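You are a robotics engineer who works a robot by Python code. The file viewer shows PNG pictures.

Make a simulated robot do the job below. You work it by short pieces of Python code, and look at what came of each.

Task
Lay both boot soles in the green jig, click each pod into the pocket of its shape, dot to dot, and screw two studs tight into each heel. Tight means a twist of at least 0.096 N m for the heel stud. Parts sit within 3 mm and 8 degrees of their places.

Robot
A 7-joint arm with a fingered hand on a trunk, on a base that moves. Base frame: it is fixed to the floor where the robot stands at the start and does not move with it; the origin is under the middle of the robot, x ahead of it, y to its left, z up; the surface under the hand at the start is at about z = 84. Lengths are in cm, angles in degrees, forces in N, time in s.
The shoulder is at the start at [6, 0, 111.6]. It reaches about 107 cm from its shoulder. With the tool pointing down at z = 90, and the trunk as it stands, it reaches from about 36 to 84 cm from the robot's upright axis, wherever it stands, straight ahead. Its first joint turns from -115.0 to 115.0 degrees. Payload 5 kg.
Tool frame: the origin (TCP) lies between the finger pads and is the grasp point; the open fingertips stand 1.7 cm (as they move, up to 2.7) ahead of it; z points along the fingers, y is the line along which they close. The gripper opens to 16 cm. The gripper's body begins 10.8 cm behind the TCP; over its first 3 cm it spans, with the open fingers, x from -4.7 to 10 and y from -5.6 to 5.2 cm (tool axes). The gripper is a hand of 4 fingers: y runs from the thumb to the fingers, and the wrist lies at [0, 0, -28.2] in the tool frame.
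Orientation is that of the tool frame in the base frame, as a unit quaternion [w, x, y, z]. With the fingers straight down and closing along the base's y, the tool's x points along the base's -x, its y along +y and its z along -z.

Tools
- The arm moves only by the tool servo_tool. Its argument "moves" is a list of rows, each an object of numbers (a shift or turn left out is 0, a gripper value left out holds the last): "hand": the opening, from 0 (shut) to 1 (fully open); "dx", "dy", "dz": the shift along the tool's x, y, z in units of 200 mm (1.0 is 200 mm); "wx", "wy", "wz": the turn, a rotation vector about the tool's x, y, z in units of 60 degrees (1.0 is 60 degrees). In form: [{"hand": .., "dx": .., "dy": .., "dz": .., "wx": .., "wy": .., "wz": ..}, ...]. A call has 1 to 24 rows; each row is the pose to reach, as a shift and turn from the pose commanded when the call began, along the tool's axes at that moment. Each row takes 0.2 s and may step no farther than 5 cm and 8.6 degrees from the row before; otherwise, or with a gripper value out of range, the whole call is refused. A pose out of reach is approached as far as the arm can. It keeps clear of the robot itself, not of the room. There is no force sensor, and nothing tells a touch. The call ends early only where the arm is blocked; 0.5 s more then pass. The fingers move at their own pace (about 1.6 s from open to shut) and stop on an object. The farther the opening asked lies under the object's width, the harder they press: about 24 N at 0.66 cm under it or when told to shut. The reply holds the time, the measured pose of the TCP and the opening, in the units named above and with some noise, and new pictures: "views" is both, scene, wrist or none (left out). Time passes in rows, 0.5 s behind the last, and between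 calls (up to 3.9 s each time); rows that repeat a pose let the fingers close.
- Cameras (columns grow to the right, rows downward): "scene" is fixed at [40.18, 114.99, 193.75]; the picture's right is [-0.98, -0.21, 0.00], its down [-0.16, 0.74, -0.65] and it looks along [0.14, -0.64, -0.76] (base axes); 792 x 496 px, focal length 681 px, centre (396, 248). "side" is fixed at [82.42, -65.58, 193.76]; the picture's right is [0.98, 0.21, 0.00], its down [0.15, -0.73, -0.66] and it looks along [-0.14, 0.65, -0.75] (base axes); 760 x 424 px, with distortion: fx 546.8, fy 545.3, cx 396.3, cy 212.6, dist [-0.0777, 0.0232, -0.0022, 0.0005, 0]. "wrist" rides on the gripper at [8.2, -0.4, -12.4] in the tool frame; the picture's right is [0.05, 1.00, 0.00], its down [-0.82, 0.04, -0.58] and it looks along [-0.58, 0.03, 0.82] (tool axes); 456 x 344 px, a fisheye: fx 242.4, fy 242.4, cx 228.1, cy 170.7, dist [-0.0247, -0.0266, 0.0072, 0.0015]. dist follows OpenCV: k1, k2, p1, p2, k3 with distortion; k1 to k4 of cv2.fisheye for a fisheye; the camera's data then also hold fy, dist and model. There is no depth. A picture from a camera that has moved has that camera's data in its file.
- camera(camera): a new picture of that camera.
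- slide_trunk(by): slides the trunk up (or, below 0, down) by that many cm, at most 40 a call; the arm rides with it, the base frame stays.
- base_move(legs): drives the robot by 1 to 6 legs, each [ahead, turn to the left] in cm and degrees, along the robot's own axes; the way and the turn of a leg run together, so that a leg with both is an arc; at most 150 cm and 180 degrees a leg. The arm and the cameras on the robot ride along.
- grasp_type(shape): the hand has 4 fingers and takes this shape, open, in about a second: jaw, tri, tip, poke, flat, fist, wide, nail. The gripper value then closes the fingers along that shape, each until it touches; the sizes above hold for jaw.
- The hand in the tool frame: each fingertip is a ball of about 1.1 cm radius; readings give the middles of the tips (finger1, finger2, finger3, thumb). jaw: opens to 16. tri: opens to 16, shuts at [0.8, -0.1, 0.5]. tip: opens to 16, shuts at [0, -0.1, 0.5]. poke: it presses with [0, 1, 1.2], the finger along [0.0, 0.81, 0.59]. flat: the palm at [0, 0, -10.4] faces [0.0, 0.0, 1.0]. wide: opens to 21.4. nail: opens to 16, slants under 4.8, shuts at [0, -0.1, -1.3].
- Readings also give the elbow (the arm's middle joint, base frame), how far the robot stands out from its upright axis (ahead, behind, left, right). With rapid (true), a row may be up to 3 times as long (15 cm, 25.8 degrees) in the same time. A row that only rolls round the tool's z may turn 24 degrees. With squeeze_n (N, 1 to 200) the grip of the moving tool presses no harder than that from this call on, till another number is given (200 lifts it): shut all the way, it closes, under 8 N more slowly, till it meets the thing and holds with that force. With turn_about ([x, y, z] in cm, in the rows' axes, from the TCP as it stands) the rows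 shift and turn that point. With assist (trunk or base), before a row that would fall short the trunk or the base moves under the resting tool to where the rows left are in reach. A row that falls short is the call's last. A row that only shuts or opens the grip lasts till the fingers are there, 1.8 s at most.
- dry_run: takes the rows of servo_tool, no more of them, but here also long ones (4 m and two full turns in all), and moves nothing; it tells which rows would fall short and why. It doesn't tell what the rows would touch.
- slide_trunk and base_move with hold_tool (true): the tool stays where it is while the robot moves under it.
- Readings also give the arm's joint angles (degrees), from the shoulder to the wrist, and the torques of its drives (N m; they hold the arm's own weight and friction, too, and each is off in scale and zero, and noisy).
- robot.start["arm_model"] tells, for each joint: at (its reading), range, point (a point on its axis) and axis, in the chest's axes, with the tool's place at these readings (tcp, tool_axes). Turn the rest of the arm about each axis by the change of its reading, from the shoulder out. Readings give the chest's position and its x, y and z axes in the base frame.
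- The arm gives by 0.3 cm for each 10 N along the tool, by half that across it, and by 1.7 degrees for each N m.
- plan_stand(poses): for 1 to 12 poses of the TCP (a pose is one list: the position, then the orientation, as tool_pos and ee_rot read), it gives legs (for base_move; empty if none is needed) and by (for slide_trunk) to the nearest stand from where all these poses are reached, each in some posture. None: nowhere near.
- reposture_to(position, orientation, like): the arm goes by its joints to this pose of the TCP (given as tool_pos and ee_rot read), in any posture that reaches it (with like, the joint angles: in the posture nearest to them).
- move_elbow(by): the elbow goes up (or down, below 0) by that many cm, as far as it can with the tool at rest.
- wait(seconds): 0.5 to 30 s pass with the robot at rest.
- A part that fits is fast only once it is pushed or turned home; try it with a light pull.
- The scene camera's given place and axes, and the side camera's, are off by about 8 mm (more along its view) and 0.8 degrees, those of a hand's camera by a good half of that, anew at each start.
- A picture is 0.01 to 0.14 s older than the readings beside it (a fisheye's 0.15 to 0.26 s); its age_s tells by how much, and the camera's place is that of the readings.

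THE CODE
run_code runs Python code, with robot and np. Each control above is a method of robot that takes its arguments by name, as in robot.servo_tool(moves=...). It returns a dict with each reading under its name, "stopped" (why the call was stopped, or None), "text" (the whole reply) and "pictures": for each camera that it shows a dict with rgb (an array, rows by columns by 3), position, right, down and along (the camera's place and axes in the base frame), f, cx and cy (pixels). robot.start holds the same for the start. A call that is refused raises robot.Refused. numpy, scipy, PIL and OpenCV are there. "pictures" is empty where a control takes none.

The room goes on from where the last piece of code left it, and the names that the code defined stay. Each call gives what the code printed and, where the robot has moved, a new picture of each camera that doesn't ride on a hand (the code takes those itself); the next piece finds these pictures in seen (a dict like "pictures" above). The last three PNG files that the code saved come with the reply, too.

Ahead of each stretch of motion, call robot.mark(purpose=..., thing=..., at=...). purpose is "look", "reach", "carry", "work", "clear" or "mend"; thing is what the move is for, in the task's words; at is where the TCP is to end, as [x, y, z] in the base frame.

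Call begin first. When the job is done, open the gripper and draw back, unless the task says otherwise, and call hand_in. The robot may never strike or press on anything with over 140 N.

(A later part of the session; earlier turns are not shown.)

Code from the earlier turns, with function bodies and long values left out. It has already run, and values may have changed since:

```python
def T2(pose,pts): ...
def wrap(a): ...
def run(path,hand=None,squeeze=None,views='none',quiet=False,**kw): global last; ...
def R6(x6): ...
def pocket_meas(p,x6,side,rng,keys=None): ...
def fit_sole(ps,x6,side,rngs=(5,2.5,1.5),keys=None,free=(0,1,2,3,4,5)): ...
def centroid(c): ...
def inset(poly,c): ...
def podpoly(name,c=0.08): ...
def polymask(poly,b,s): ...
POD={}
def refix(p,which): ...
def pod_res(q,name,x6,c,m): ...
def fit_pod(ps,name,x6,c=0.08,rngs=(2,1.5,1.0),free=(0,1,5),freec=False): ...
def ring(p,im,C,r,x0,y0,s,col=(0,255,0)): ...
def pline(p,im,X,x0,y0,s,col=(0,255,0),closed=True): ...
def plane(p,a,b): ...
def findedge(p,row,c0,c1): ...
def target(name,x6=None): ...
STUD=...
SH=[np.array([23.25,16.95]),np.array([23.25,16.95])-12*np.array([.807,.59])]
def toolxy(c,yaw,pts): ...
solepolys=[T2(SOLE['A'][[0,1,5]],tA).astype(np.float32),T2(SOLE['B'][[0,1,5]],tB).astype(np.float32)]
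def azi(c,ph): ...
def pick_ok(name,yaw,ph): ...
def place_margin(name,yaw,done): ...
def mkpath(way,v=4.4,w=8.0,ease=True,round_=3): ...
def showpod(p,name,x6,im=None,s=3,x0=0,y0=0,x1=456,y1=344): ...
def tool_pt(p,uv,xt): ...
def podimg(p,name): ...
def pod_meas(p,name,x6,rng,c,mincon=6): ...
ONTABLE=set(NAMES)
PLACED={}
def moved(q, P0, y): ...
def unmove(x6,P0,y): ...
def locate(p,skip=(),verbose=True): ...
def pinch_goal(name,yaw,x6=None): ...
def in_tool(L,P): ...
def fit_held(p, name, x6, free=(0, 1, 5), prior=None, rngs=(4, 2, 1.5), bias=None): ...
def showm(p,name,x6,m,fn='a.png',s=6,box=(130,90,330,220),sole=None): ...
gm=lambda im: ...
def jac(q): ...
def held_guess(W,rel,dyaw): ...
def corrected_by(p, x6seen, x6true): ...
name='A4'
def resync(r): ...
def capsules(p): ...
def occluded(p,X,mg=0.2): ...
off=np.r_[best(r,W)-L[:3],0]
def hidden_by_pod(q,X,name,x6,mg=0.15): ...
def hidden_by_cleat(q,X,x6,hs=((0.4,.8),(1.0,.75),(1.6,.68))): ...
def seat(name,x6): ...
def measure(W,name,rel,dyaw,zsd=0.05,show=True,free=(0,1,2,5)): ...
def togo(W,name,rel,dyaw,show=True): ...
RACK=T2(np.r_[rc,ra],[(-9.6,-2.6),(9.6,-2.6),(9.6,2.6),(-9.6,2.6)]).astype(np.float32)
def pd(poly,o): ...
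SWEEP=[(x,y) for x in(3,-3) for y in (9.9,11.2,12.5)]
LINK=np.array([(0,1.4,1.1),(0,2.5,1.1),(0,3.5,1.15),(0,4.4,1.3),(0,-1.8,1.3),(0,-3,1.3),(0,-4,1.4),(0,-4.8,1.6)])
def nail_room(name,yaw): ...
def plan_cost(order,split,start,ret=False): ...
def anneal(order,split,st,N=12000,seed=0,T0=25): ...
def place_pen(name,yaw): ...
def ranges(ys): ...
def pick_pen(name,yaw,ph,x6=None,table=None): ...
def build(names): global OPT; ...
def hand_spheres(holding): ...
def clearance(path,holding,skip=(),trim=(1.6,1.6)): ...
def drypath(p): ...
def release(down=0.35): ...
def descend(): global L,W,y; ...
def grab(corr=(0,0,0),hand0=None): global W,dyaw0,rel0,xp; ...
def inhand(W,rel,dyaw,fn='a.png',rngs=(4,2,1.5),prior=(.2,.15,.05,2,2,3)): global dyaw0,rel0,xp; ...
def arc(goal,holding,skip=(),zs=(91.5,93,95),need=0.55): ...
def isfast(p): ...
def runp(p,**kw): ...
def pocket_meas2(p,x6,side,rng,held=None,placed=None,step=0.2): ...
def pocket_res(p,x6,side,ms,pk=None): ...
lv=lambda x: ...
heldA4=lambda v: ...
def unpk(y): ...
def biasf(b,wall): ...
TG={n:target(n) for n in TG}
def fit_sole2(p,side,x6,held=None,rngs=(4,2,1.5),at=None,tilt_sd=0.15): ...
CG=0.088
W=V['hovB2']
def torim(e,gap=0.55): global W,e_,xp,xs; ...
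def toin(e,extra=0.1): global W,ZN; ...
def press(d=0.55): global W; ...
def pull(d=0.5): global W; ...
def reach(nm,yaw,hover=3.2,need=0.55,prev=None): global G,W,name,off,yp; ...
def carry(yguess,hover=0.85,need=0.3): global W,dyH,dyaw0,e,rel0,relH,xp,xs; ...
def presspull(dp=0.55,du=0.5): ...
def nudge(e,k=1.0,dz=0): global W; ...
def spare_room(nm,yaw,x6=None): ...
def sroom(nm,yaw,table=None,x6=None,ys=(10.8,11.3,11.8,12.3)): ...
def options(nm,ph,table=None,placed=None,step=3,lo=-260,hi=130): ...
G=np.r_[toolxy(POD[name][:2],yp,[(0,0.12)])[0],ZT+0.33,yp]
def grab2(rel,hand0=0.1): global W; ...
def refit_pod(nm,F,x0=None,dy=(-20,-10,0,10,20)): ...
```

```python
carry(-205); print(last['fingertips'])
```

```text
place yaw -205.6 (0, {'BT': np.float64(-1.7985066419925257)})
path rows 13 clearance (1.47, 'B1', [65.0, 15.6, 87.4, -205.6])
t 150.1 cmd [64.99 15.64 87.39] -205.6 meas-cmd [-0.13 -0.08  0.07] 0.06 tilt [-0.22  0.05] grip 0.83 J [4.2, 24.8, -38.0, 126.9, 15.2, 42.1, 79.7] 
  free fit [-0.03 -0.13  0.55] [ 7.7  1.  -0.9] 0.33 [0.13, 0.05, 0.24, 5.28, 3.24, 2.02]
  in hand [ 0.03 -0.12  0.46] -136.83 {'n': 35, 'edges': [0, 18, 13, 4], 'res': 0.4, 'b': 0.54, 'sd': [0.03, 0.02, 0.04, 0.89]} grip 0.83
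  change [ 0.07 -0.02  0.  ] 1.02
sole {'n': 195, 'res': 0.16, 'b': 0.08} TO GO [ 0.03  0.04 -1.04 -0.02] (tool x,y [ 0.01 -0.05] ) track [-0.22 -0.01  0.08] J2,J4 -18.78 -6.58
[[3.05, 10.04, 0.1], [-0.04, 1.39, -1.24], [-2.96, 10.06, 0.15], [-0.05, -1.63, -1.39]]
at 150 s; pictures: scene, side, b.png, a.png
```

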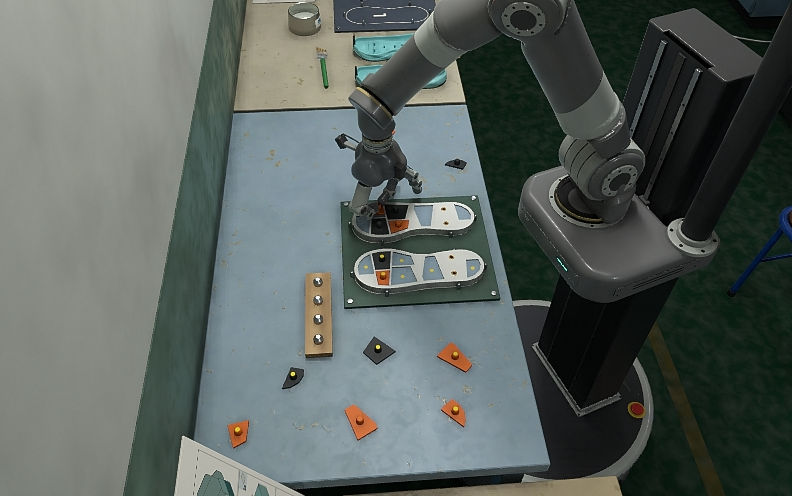

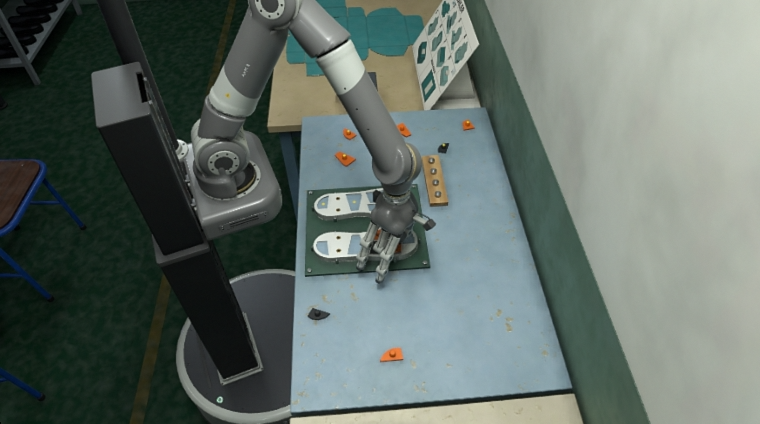

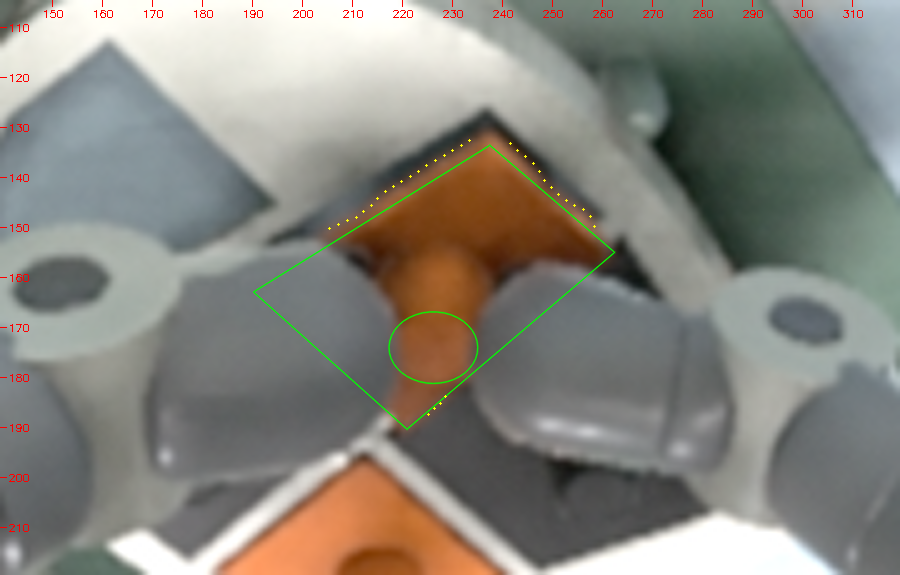

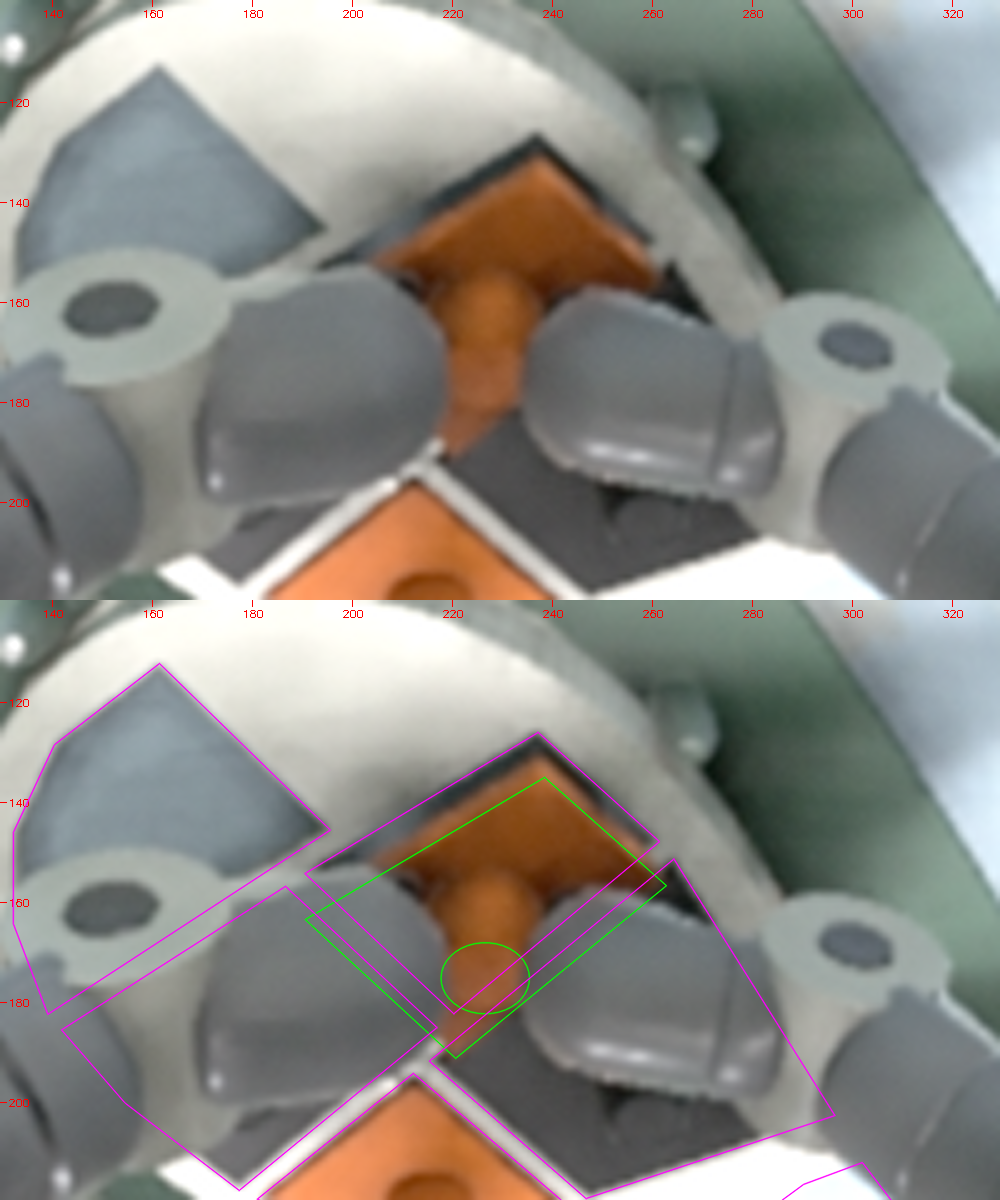

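```python
rel0=np.array([-0.01,-0.11,0.46]); dyaw0=-137.5; e,xp,xs=togo(W,name,rel0,dyaw0,show=False); e,xp,xs=torim(e,gap=0.58)
```

```text
sole {'n': 195, 'res': 0.16, 'b': 0.08} TO GO [-0.01  0.03 -1.04 -0.38] (tool x,y [-0.02 -0.03] ) track [-0.22 -0.01  0.08] J2,J4 -18.78 -6.58
t 151.0 cmd [64.99 15.67 86.94] -206.0 meas-cmd [ 0.02 -0.03 -0.15] 0.1 tilt [0.03 0.11] grip 0.84 J [4.6, 25.5, -37.4, 127.0, 16.6, 40.9, 79.6] 
sole {'n': 188, 'res': 0.16, 'b': 0.09} TO GO [-0.18 -0.01 -0.38 -0.1 ] (tool x,y [-0.16  0.09] ) track [-0.08  0.06 -0.08] J2,J4 -19.36 -6.22
at 151 s; pictures: scene, side, a.png
```

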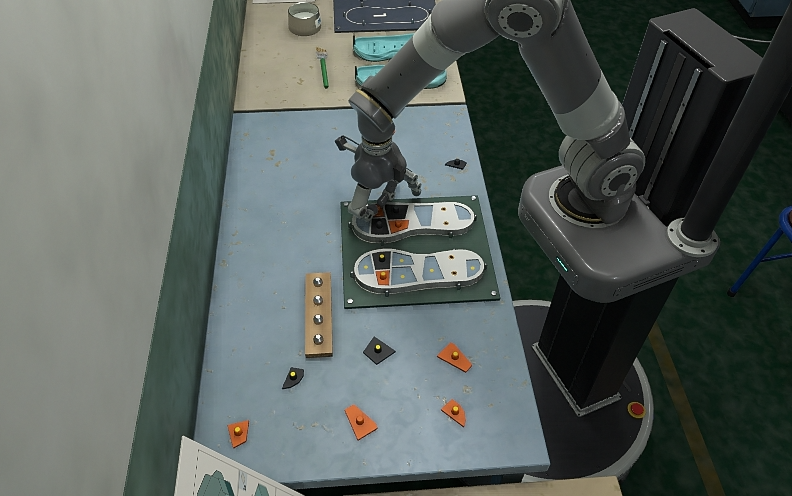

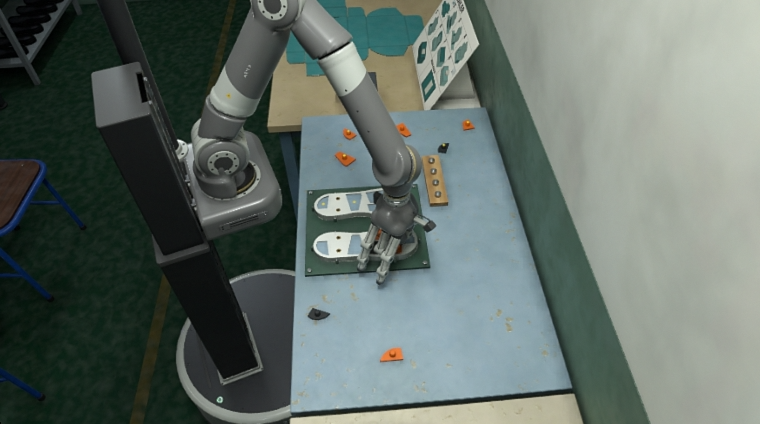

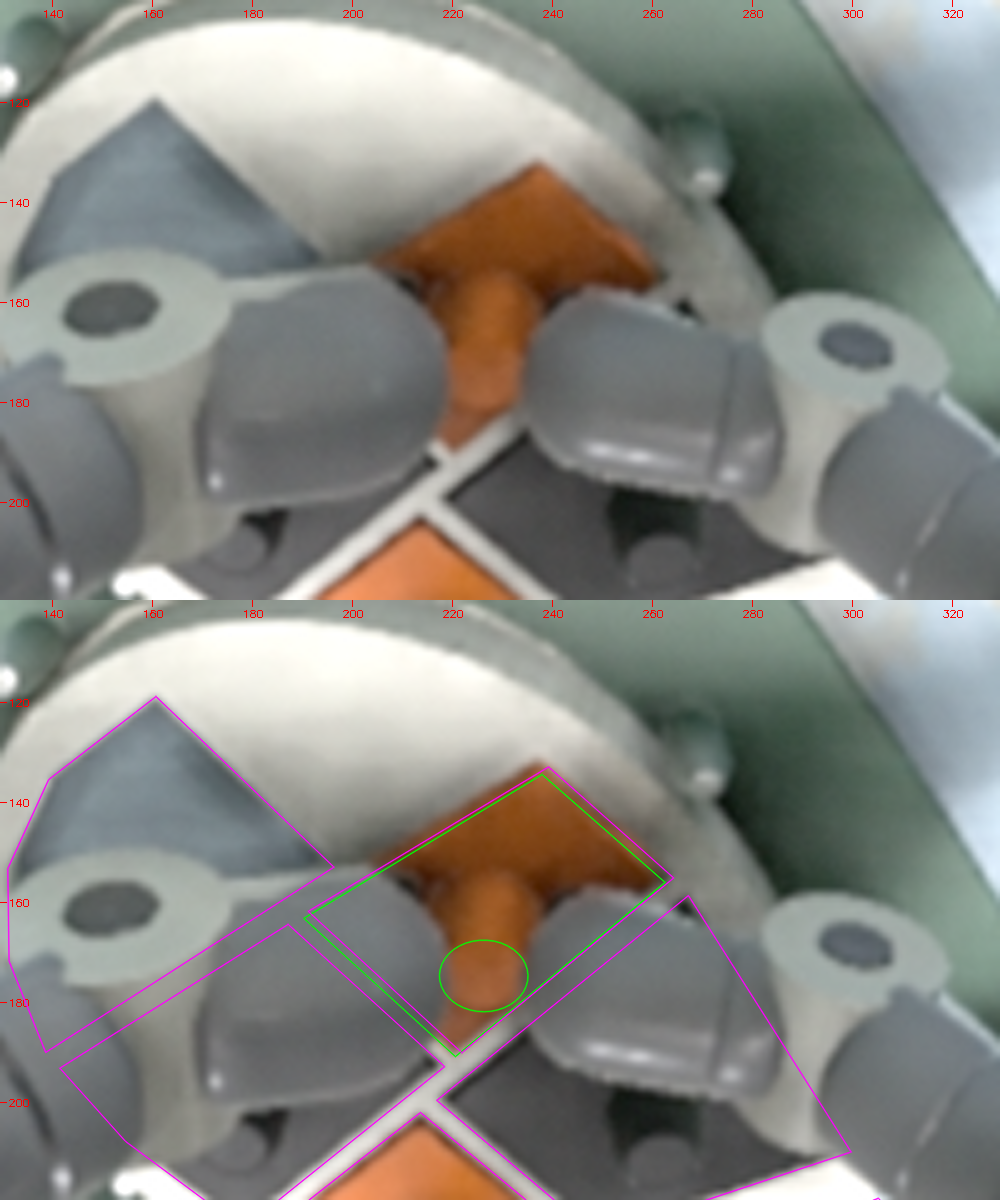

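```python
e,xp,xs=nudge(e,1.25,0.06)
```

```text
t 151.5 cmd [64.76 15.66 87.  ] -206.0 meas-cmd [ 0.02 -0.13 -0.02] 0.17 tilt [0.14 0.09] grip 0.85 J [4.5, 25.1, -37.6, 127.3, 16.4, 40.9, 79.7] 
sole {'n': 200, 'res': 0.17, 'b': 0.11} TO GO [-0.03 -0.06 -0.39 -0.03] (tool x,y [0.   0.07] ) track [-0.06 -0.    0.01] J2,J4 -19.45 -6.64
at 151 s; pictures: scene, side, a.png
```

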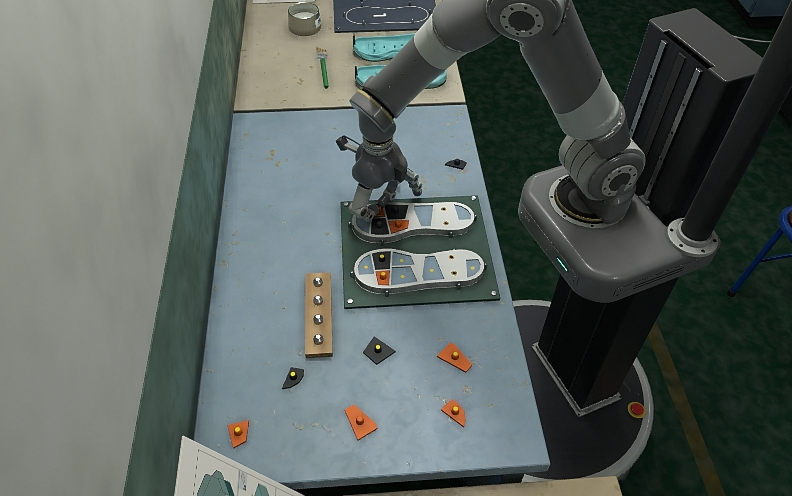

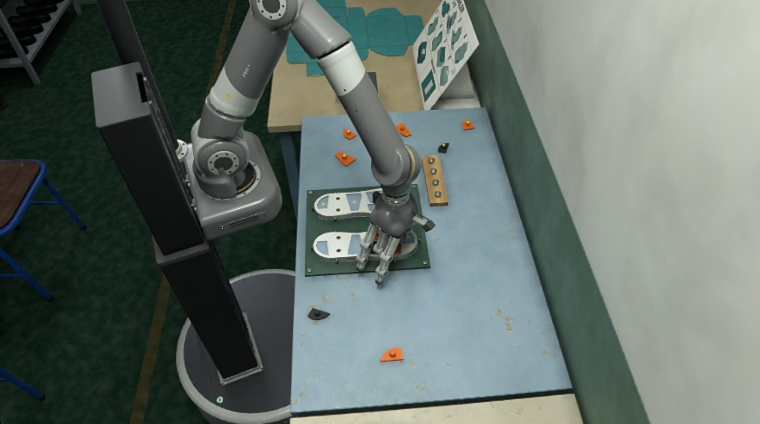

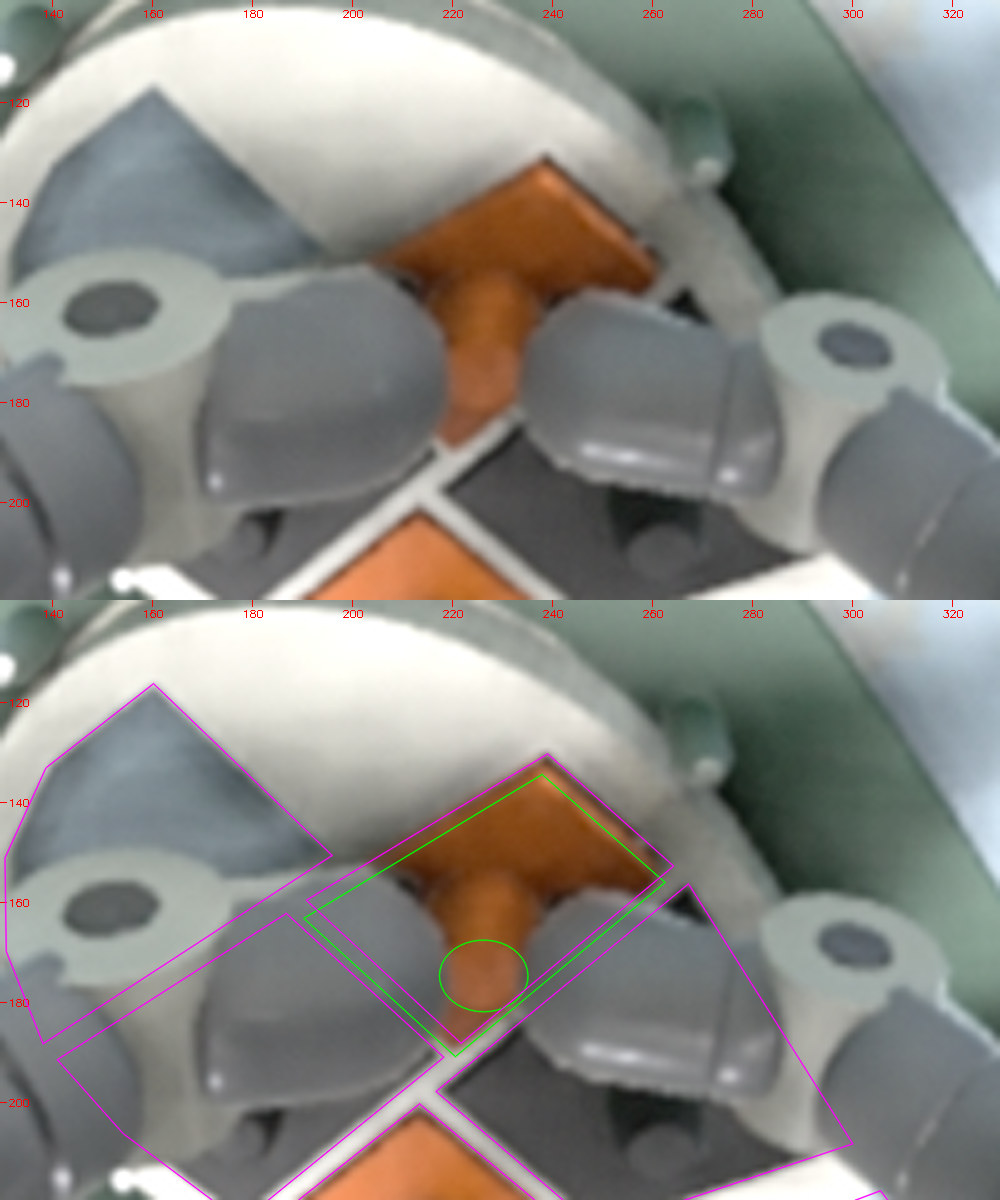

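```python
e[:2]=[-0.07,-0.07]; e,xp,xs=toin(e,0.12)
```

```text
t 152.3 cmd [64.69 15.59 86.49] -206.1 meas-cmd [-0.01 -0.13  0.11] 0.19 tilt [0.05 0.22] grip 0.89 J [4.9, 25.6, -37.2, 127.5, 17.1, 40.3, 79.2] 
sole {'n': 204, 'res': 0.16, 'b': 0.11} TO GO [ 0.11  0.01 -0.14 -0.03] (tool x,y [ 0.1  -0.06] ) track [-0.11 -0.03  0.13] J2,J4 -19.15 -6.64
at 152 s; pictures: scene, side, a.png
```

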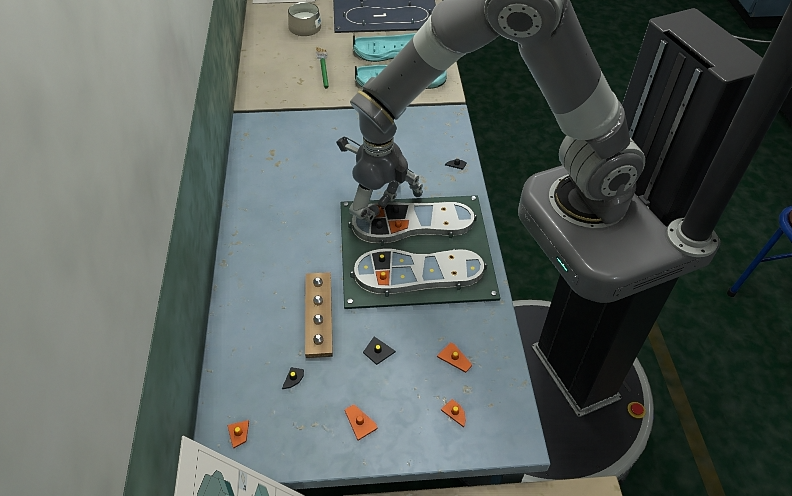

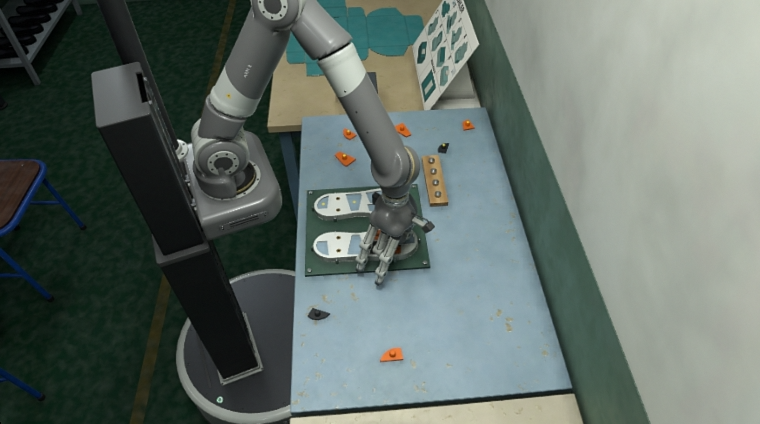

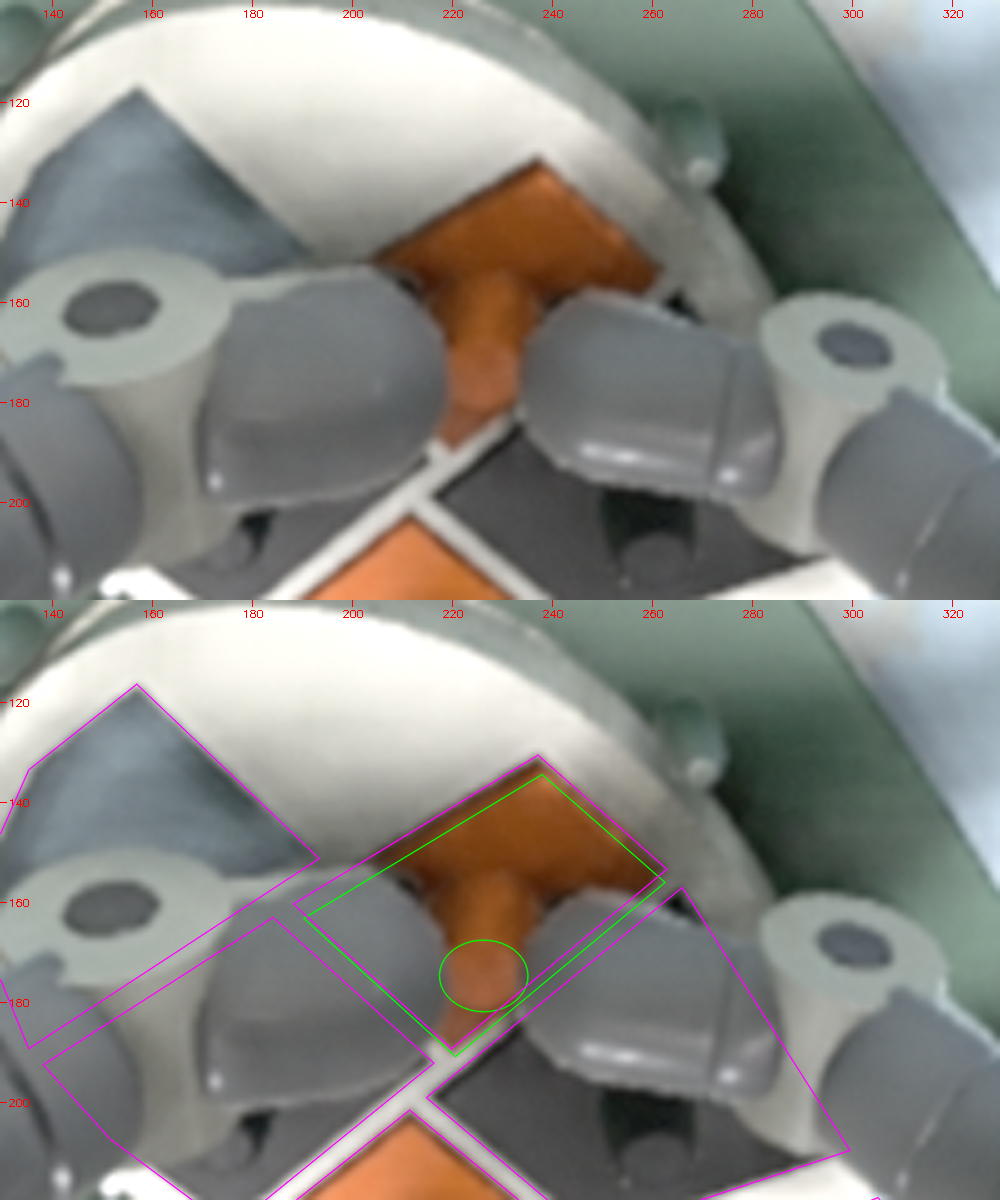

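```python
ZN=86.42; presspull(0.58,0.55)
```

```text
t 152.9 cmd [64.69 15.59 85.84] -206.1 meas-cmd [-0.01 -0.05  0.66] 0.3 tilt [0.39 0.15] grip 1.08 J [5.2, 25.9, -36.8, 127.5, 17.8, 39.7, 79.0] 
sole {'n': 216, 'res': 0.17, 'b': 0.08} TO GO [ 0.03  0.    0.07 -0.04] (tool x,y [ 0.03 -0.02] ) track [-0.02  0.07  0.61] J2,J4 -15.69 -3.65
t 153.8 cmd [64.69 15.59 86.97] -206.1 meas-cmd [-0.04  0.1   0.03] 0.19 tilt [0.05 0.22] grip 0.84 J [4.5, 25.1, -37.6, 127.5, 16.4, 40.8, 79.5] 
sole {'n': 195, 'res': 0.17, 'b': 0.08} TO GO [ 0.11  0.04 -0.13  0.05] (tool x,y [ 0.08 -0.08] ) track [-0.13  0.07  0.02] J2,J4 -19.8 -6.63
sole at pocket moved by [-0.08 -0.1   0.36]
pod edges vs seat (px): [ 2.1  1.3 -0.5]  vs in-hand: [-0.42  0.52  2.03]
at 154 s; pictures: scene, side, a.png
```

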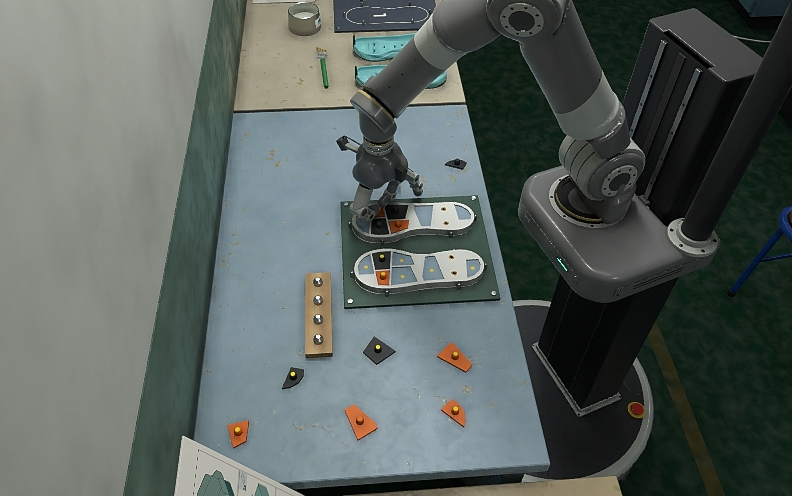

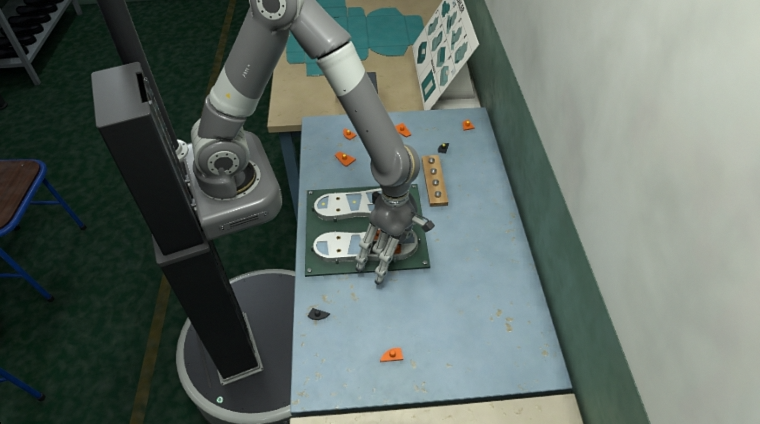

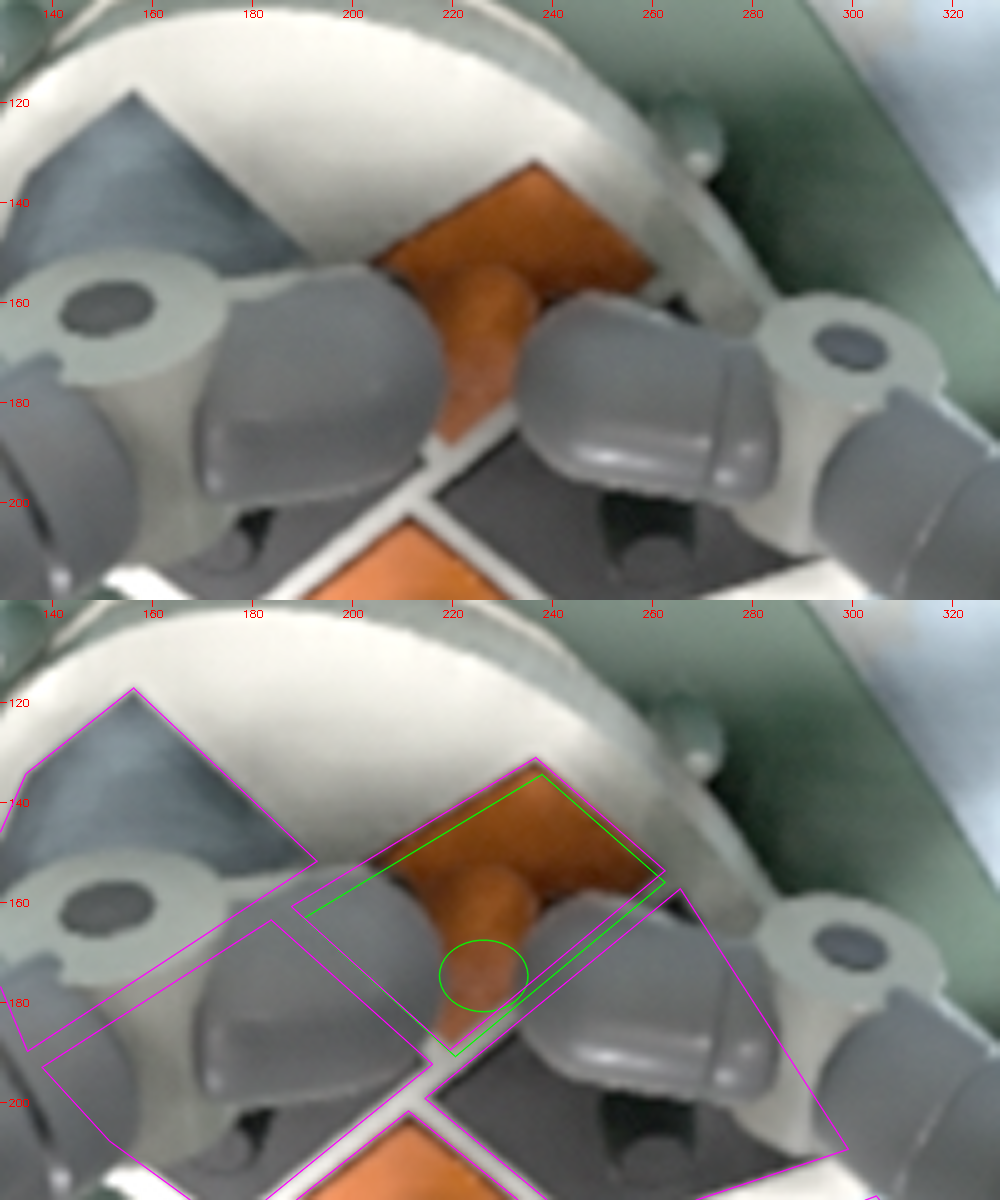

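```python
PLACED[name]=True
print(SH, ONTABLE)
def blockers(nm,yaw,x6=None,need=0.9,table=None):
    c=(POD[nm] if x6 is None else x6)[:2]; sw=toolxy(c,yaw,[(x,y) for x in(3,-3) for y in(10.2,10.8,11.4,12,12.5)]); o=set()
    for m in (ONTABLE if table is None else table):
        if m==nm or np.linalg.norm(POD[m][:2]-c)>20: continue
        poly=T2(np.r_[POD[m][:2],POD[m][5]],podpoly(m,CG)).astype(np.float32)
        if min(pd(poly,s) for s in sw)<need: o.add(m)
    return o
OPT={}
for nm in sorted(ONTABLE):
    for ph in (0,1):
        az,rr=azi(TG[nm][:2],ph); rows=[]
        if rr<30: continue
        for y_ in range(-270,130,2):
            pk=pick_pen(nm,y_,ph)
            if pk is None: continue
            yq=wrap(y_+TG[nm][3]-POD[nm][5]); pl=place_pen(nm,yq)
            if pl is None or pl[0]>=100: continue
            if any(v<0.25 for k,v in pl[1].items() if k in PLACED): continue
            yqs=[q for q in(yq,yq-360) if -250<=q-az<=58]
            if not yqs: continue
            rows.append((y_,round(yqs[0]),round(float(pk[0])+pl[0]),tuple(sorted(pk[1]|blockers(nm,y_))),tuple(sorted(k for k,v in pl[1].items() if v<0.25))))
        OPT[nm,ph]=rows
        grp_=[]
        for r_ in rows:
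            if grp_ and grp_[-1][2]==r_[3:] and r_[0]-grp_[-1][1][0]<=2: grp_[-1][1]=r_; grp_[-1][3].append(r_[2])
            else: grp_.append([r_,r_,r_[3:],[r_[2]]])
        print(nm,'ph',ph,'r',round(rr)); 
        for a,b,k,pp in grp_: print('   pick',a[0],b[0],'place',a[1],b[1],'pen',min(pp),'after',k[0],'before',k[1])
```

```text
[array([23.25, 16.95]), array([13.57,  9.87])] {'AH', 'AM', 'BT', 'BM', 'A2', 'BH', 'A1', 'AT'}
A1 ph 0 r 36
   pick 92 96 place -39 -35 pen 0 after ('AM',) before ()
   pick 98 100 place -33 -31 pen 0 after () before ()
   pick 102 102 place -29 -29 pen 0 after ('AM',) before ()
A1 ph 1 r 48
   pick 92 92 place -39 -39 pen 0 after ('AM',) before ()
A2 ph 0 r 35
A2 ph 1 r 47
AH ph 1 r 33
   pick 18 46 place 33 61 pen 0 after () before ()
   pick 54 60 place 69 75 pen 6 after ('BM',) before ()
AM ph 1 r 42
   pick -122 -108 place 13 27 pen 0 after () before ()
   pick -106 -88 place 29 47 pen 0 after ('A1',) before ()
   pick -86 -80 place 49 55 pen 0 after () before ()
   pick -78 -72 place 57 63 pen 0 after ('A1',) before ()
   pick -70 -66 place 65 69 pen 0 after ('A1',) before ('A2',)
AT ph 0 r 43
   pick -146 -136 place -6 4 pen 0 after ('AM',) before ()
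   pick -134 -106 place 6 34 pen 0 after () before ()
AT ph 1 r 54
   pick -146 -136 place -6 4 pen 0 after ('AM',) before ()
   pick -134 -106 place 6 34 pen 0 after () before ()
BH ph 1 r 34
   pick -256 -240 place 44 60 pen 0 after () before ()
   pick -162 -154 place -222 -214 pen 6 after () before ()
   pick -148 -58 place -208 -118 pen 0 after () before ()
BM ph 0 r 32
   pick 26 88 place -185 -123 pen 0 after () before ()
BM ph 1 r 42
   pick 26 88 place -185 -123 pen 0 after () before ()
BT ph 0 r 44
   pick -84 -36 place -181 -133 pen 0 after () before ()
BT ph 1 r 55
   pick -84 -36 place -181 -133 pen 0 after () before ()
at 154 s; pictures: none, as the robot has not moved
```

```python
for y_ in range(-136,-104,4):
    yq=y_+wrap(TG['AT'][3]-POD['AT'][5]); sw=toolxy(TG['AT'][:2],yq,SWEEP); lk=toolxy(TG['AT'][:2],yq,LINK[:,:2])
    print(y_,round(yq),sroom('AT',y_,ys=(10.2,11,11.8,12.5)),round(nail_room('AT',y_),2),'stud',np.min(np.linalg.norm(STUD[None,:,:2]-sw[:,None],axis=2)).round(1),'rack',round(min(pd(RACK,o) for o in sw),1),{m:round(float(np.min(np.linalg.norm(lk-TG[m][:2],axis=1)-LINK[:,2])-0.55),2) for m in('A3','A4','B4')}, 'sole',round(min(pd(p,o) for p in solepolys for o in sw),1))
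```

```text
-136 4 (0.68, 'AM') 2.2 stud 4.0 rack 1.4 {'A3': 2.23, 'A4': 1.12, 'B4': 4.13} sole 4.9
-132 8 (1.35, 'AM') 2.15 stud 4.8 rack 2.2 {'A3': 2.06, 'A4': 1.25, 'B4': 4.19} sole 4.6
-128 12 (2.08, 'AM') 2.1 stud 5.7 rack 3.0 {'A3': 1.85, 'A4': 1.37, 'B4': 4.3} sole 4.4
-124 16 (2.82, 'AM') 2.1 stud 6.5 rack 3.9 {'A3': 1.61, 'A4': 1.5, 'B4': 4.44} sole 4.1
-120 20 (3.56, 'AM') 2.1 stud 7.3 rack 4.6 {'A3': 1.36, 'A4': 1.62, 'B4': 4.62} sole 3.8
-116 24 (3.31, 'A1') 2.15 stud 8.1 rack 5.3 {'A3': 1.08, 'A4': 1.74, 'B4': 4.83} sole 3.5
-112 28 (3.28, 'A1') 2.2 stud 8.8 rack 6.0 {'A3': 0.78, 'A4': 1.86, 'B4': 5.06} sole 3.2
-108 32 (3.37, 'A1') 2.2 stud 9.5 rack 6.8 {'A3': 0.48, 'A4': 1.98, 'B4': 5.32} sole 2.9
at 154 s; pictures: none, as the robot has not moved
```

```python
release(0.45); reach('AT',-124)
```

```text
path rows 16 clearance (0.99, 'B4', [64.7, 15.6, 86.5, -206.1])
t 159.1 cmd [41.02 57.62 87.4 ] -124.0 meas-cmd [-0.16  0.07 -0.07] -0.05 tilt [-0.2  -0.11] grip 1.99 J [-40.1, 23.5, -11.1, 122.1, -2.8, 40.9, 83.2] 
locate [('AM', 44), ('BM', 25), ('A1', 40), ('AT', 95)] [ 0.24 -0.02  0.05 -0.04  0.06 -0.07 -0.2   0.18] sd [0.02 0.02 0.03]
off [-0.16  0.02 -0.06  0.  ] goal-L [ 0.05 -0.05 -3.25  0.2 ]
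at 159 s; pictures: scene, side, b.png
```

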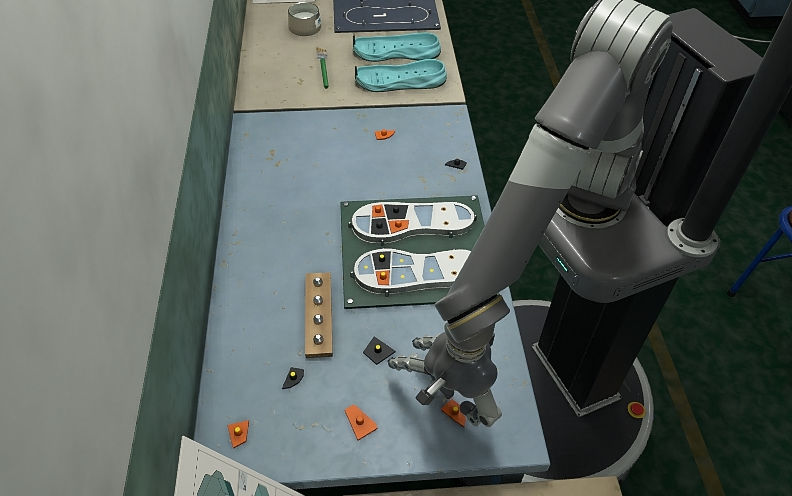

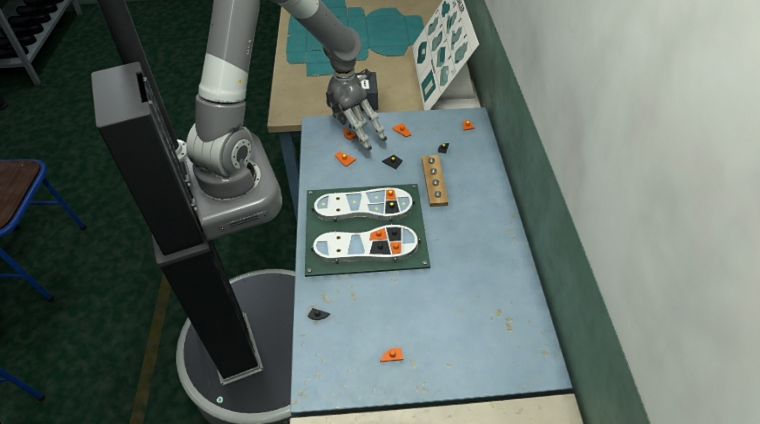

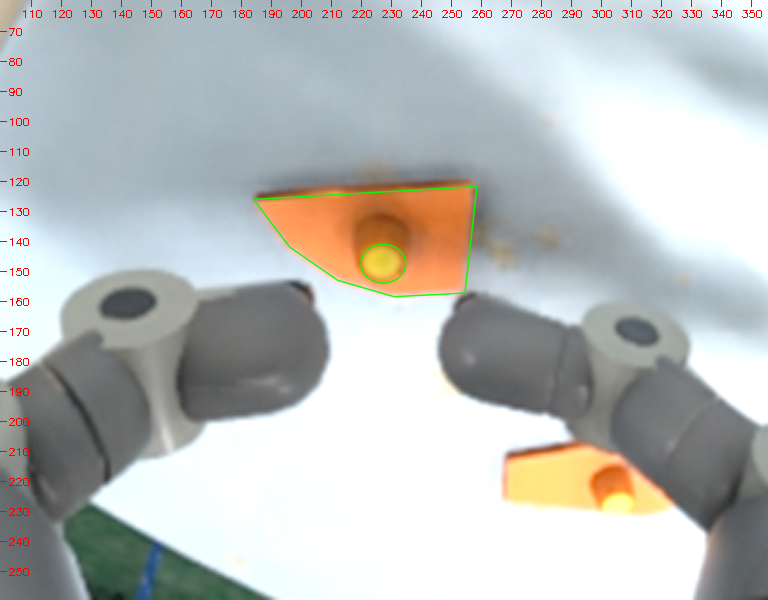

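```python
L,y=locate(W,verbose=False); off[:2]=(off[:2]+(G-L)[:2])/2; rel=descend()
```

```text
t 160.4 cmd [40.96 57.6  84.13] -124.0 meas-cmd [0.02 0.09 0.09] -0.05 tilt [-0.1  -0.05] grip 2.07 J [-39.1, 27.3, -10.1, 122.5, 0.0, 35.9, 83.3] 
locate [('AM', 49), ('A1', 24), ('AT', 44)] [ 0.1   0.09 -0.22  0.02  0.    0.1  -0.64 -0.05] sd [0.1  0.08 0.05]
pod in tool [0.12 0.05 0.23] tips [-0.03, 2.06, -1.14] [0.02, -2.16, -1.44] J2 -21.55
at 160 s; pictures: scene, side, a.png
```

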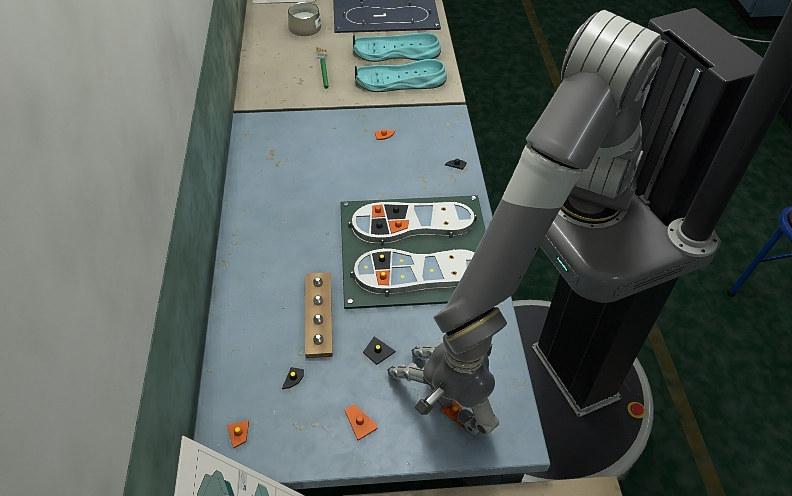

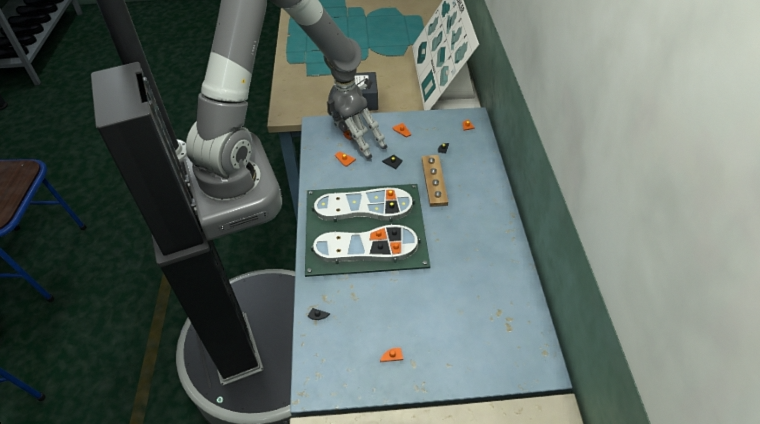

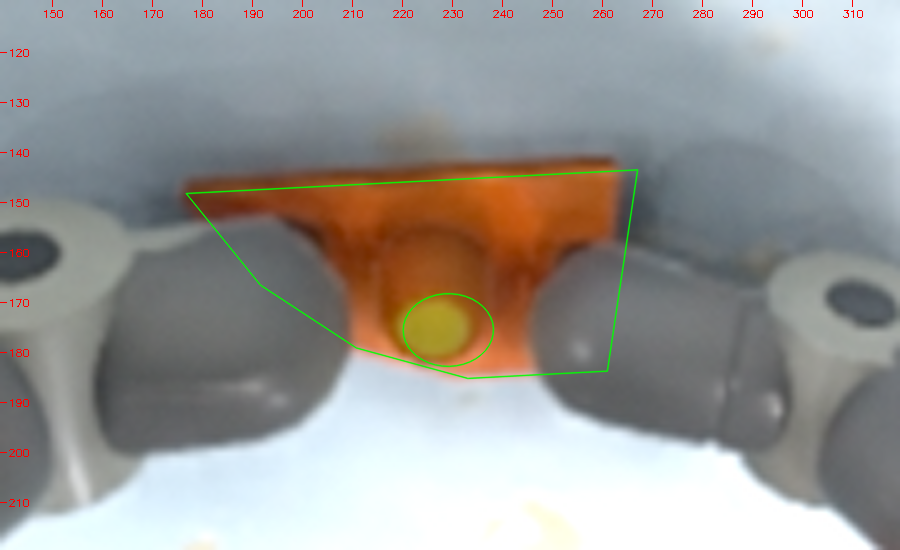

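```python
grab2(np.array([0.04,-0.11,0.35]))
```

```text
t 162.6 cmd [41.   57.62 86.75] -124.0 meas-cmd [-0.03  0.17 -0.04] -0.05 tilt [-0.1  -0.05] grip 0.92 J [-40.0, 24.2, -11.0, 122.2, -2.1, 39.9, 83.2] 
[[3.03, 10.02, 0.12], [0.01, 1.35, -1.23], [-2.99, 10.03, 0.18], [-0.05, -1.66, -1.47]]
  free fit [-0.01 -0.14  0.39] [-2.1  0.2  1.4] 0.12 [0.05, 0.13, 0.24, 4.16, 3.95, 2.26]
  in hand [-0.04 -0.12  0.45] 3.07 {'n': 44, 'edges': [39, 0, 0, 0, 0, 5], 'res': 0.12, 'b': 0.35, 'sd': [0.03, 0.03, 0.05, 0.35]} grip 0.92
at 163 s; pictures: scene, side, a.png
```

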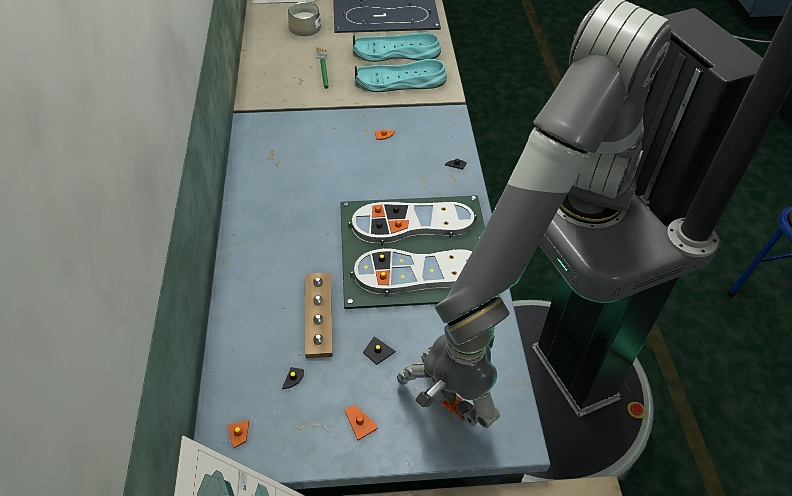

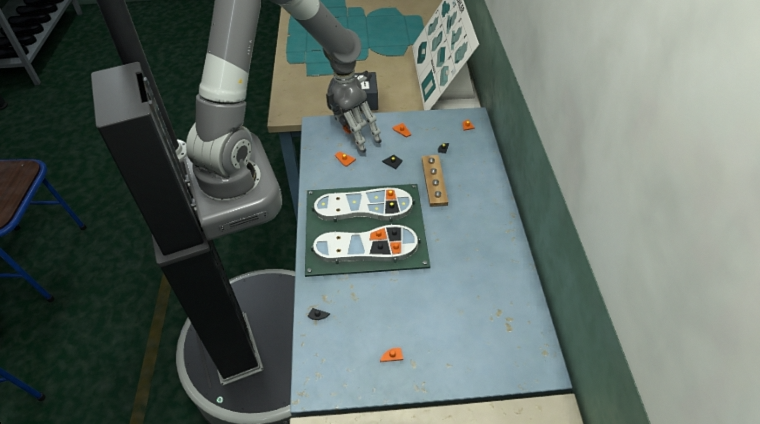

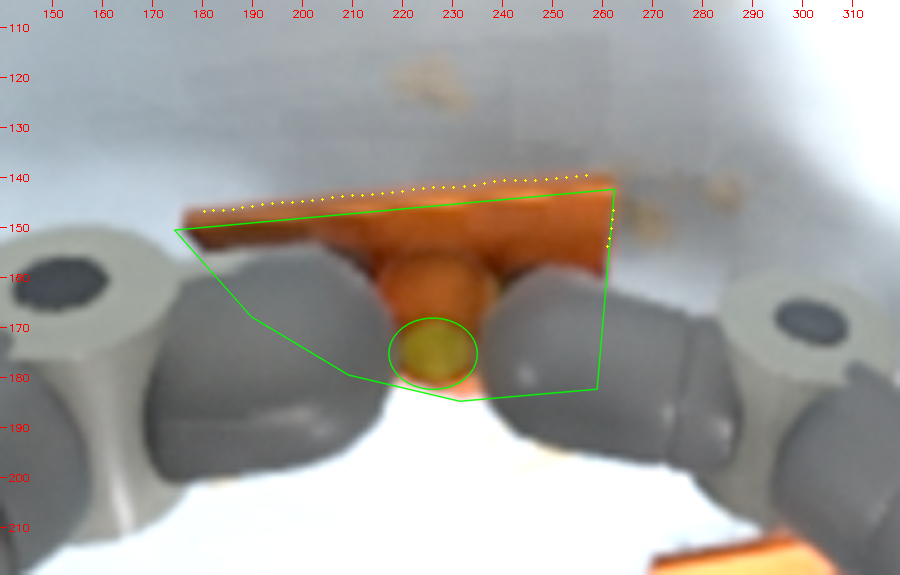

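```python
carry(14,hover=0.95); print(last['fingertips'])
```

```text
place yaw 13.9 (0, {})
path rows 22 clearance (0.89, 'A4', [63.6, 31.2, 87.8, 13.9])
t 167.2 cmd [63.61 31.2  87.48] 13.9 meas-cmd [-0.02 -0.06  0.22] -0.19 tilt [ 0.24 -0.09] grip 0.92 J [16.9, 21.1, 0.2, 125.0, -10.7, 39.1, -93.7] 
  free fit [-0.04 -0.13  0.48] [ 0.2 -0.1  0.2] 0.16 [0.12, 0.08, 0.26, 3.06, 3.93, 1.64]
  in hand [-0.02 -0.14  0.45] 3.15 {'n': 45, 'edges': [39, 0, 0, 0, 0, 6], 'res': 0.17, 'b': 0.35, 'sd': [0.03, 0.02, 0.04, 0.34]} grip 0.92
  change [ 0.02 -0.02  0.01] 0.08
sole {'n': 263, 'res': 0.14, 'b': 0.02} TO GO [-0.07 -0.01 -1.28  0.19] (tool x,y [0.06 0.01] ) track [ 0.02 -0.09  0.2 ] J2,J4 -22.1 -7.26
[[3.03, 10.02, 0.12], [-0.02, 1.37, -1.31], [-2.99, 10.03, 0.18], [-0.03, -1.74, -1.39]]
at 167 s; pictures: scene, side, b.png, a.png
```

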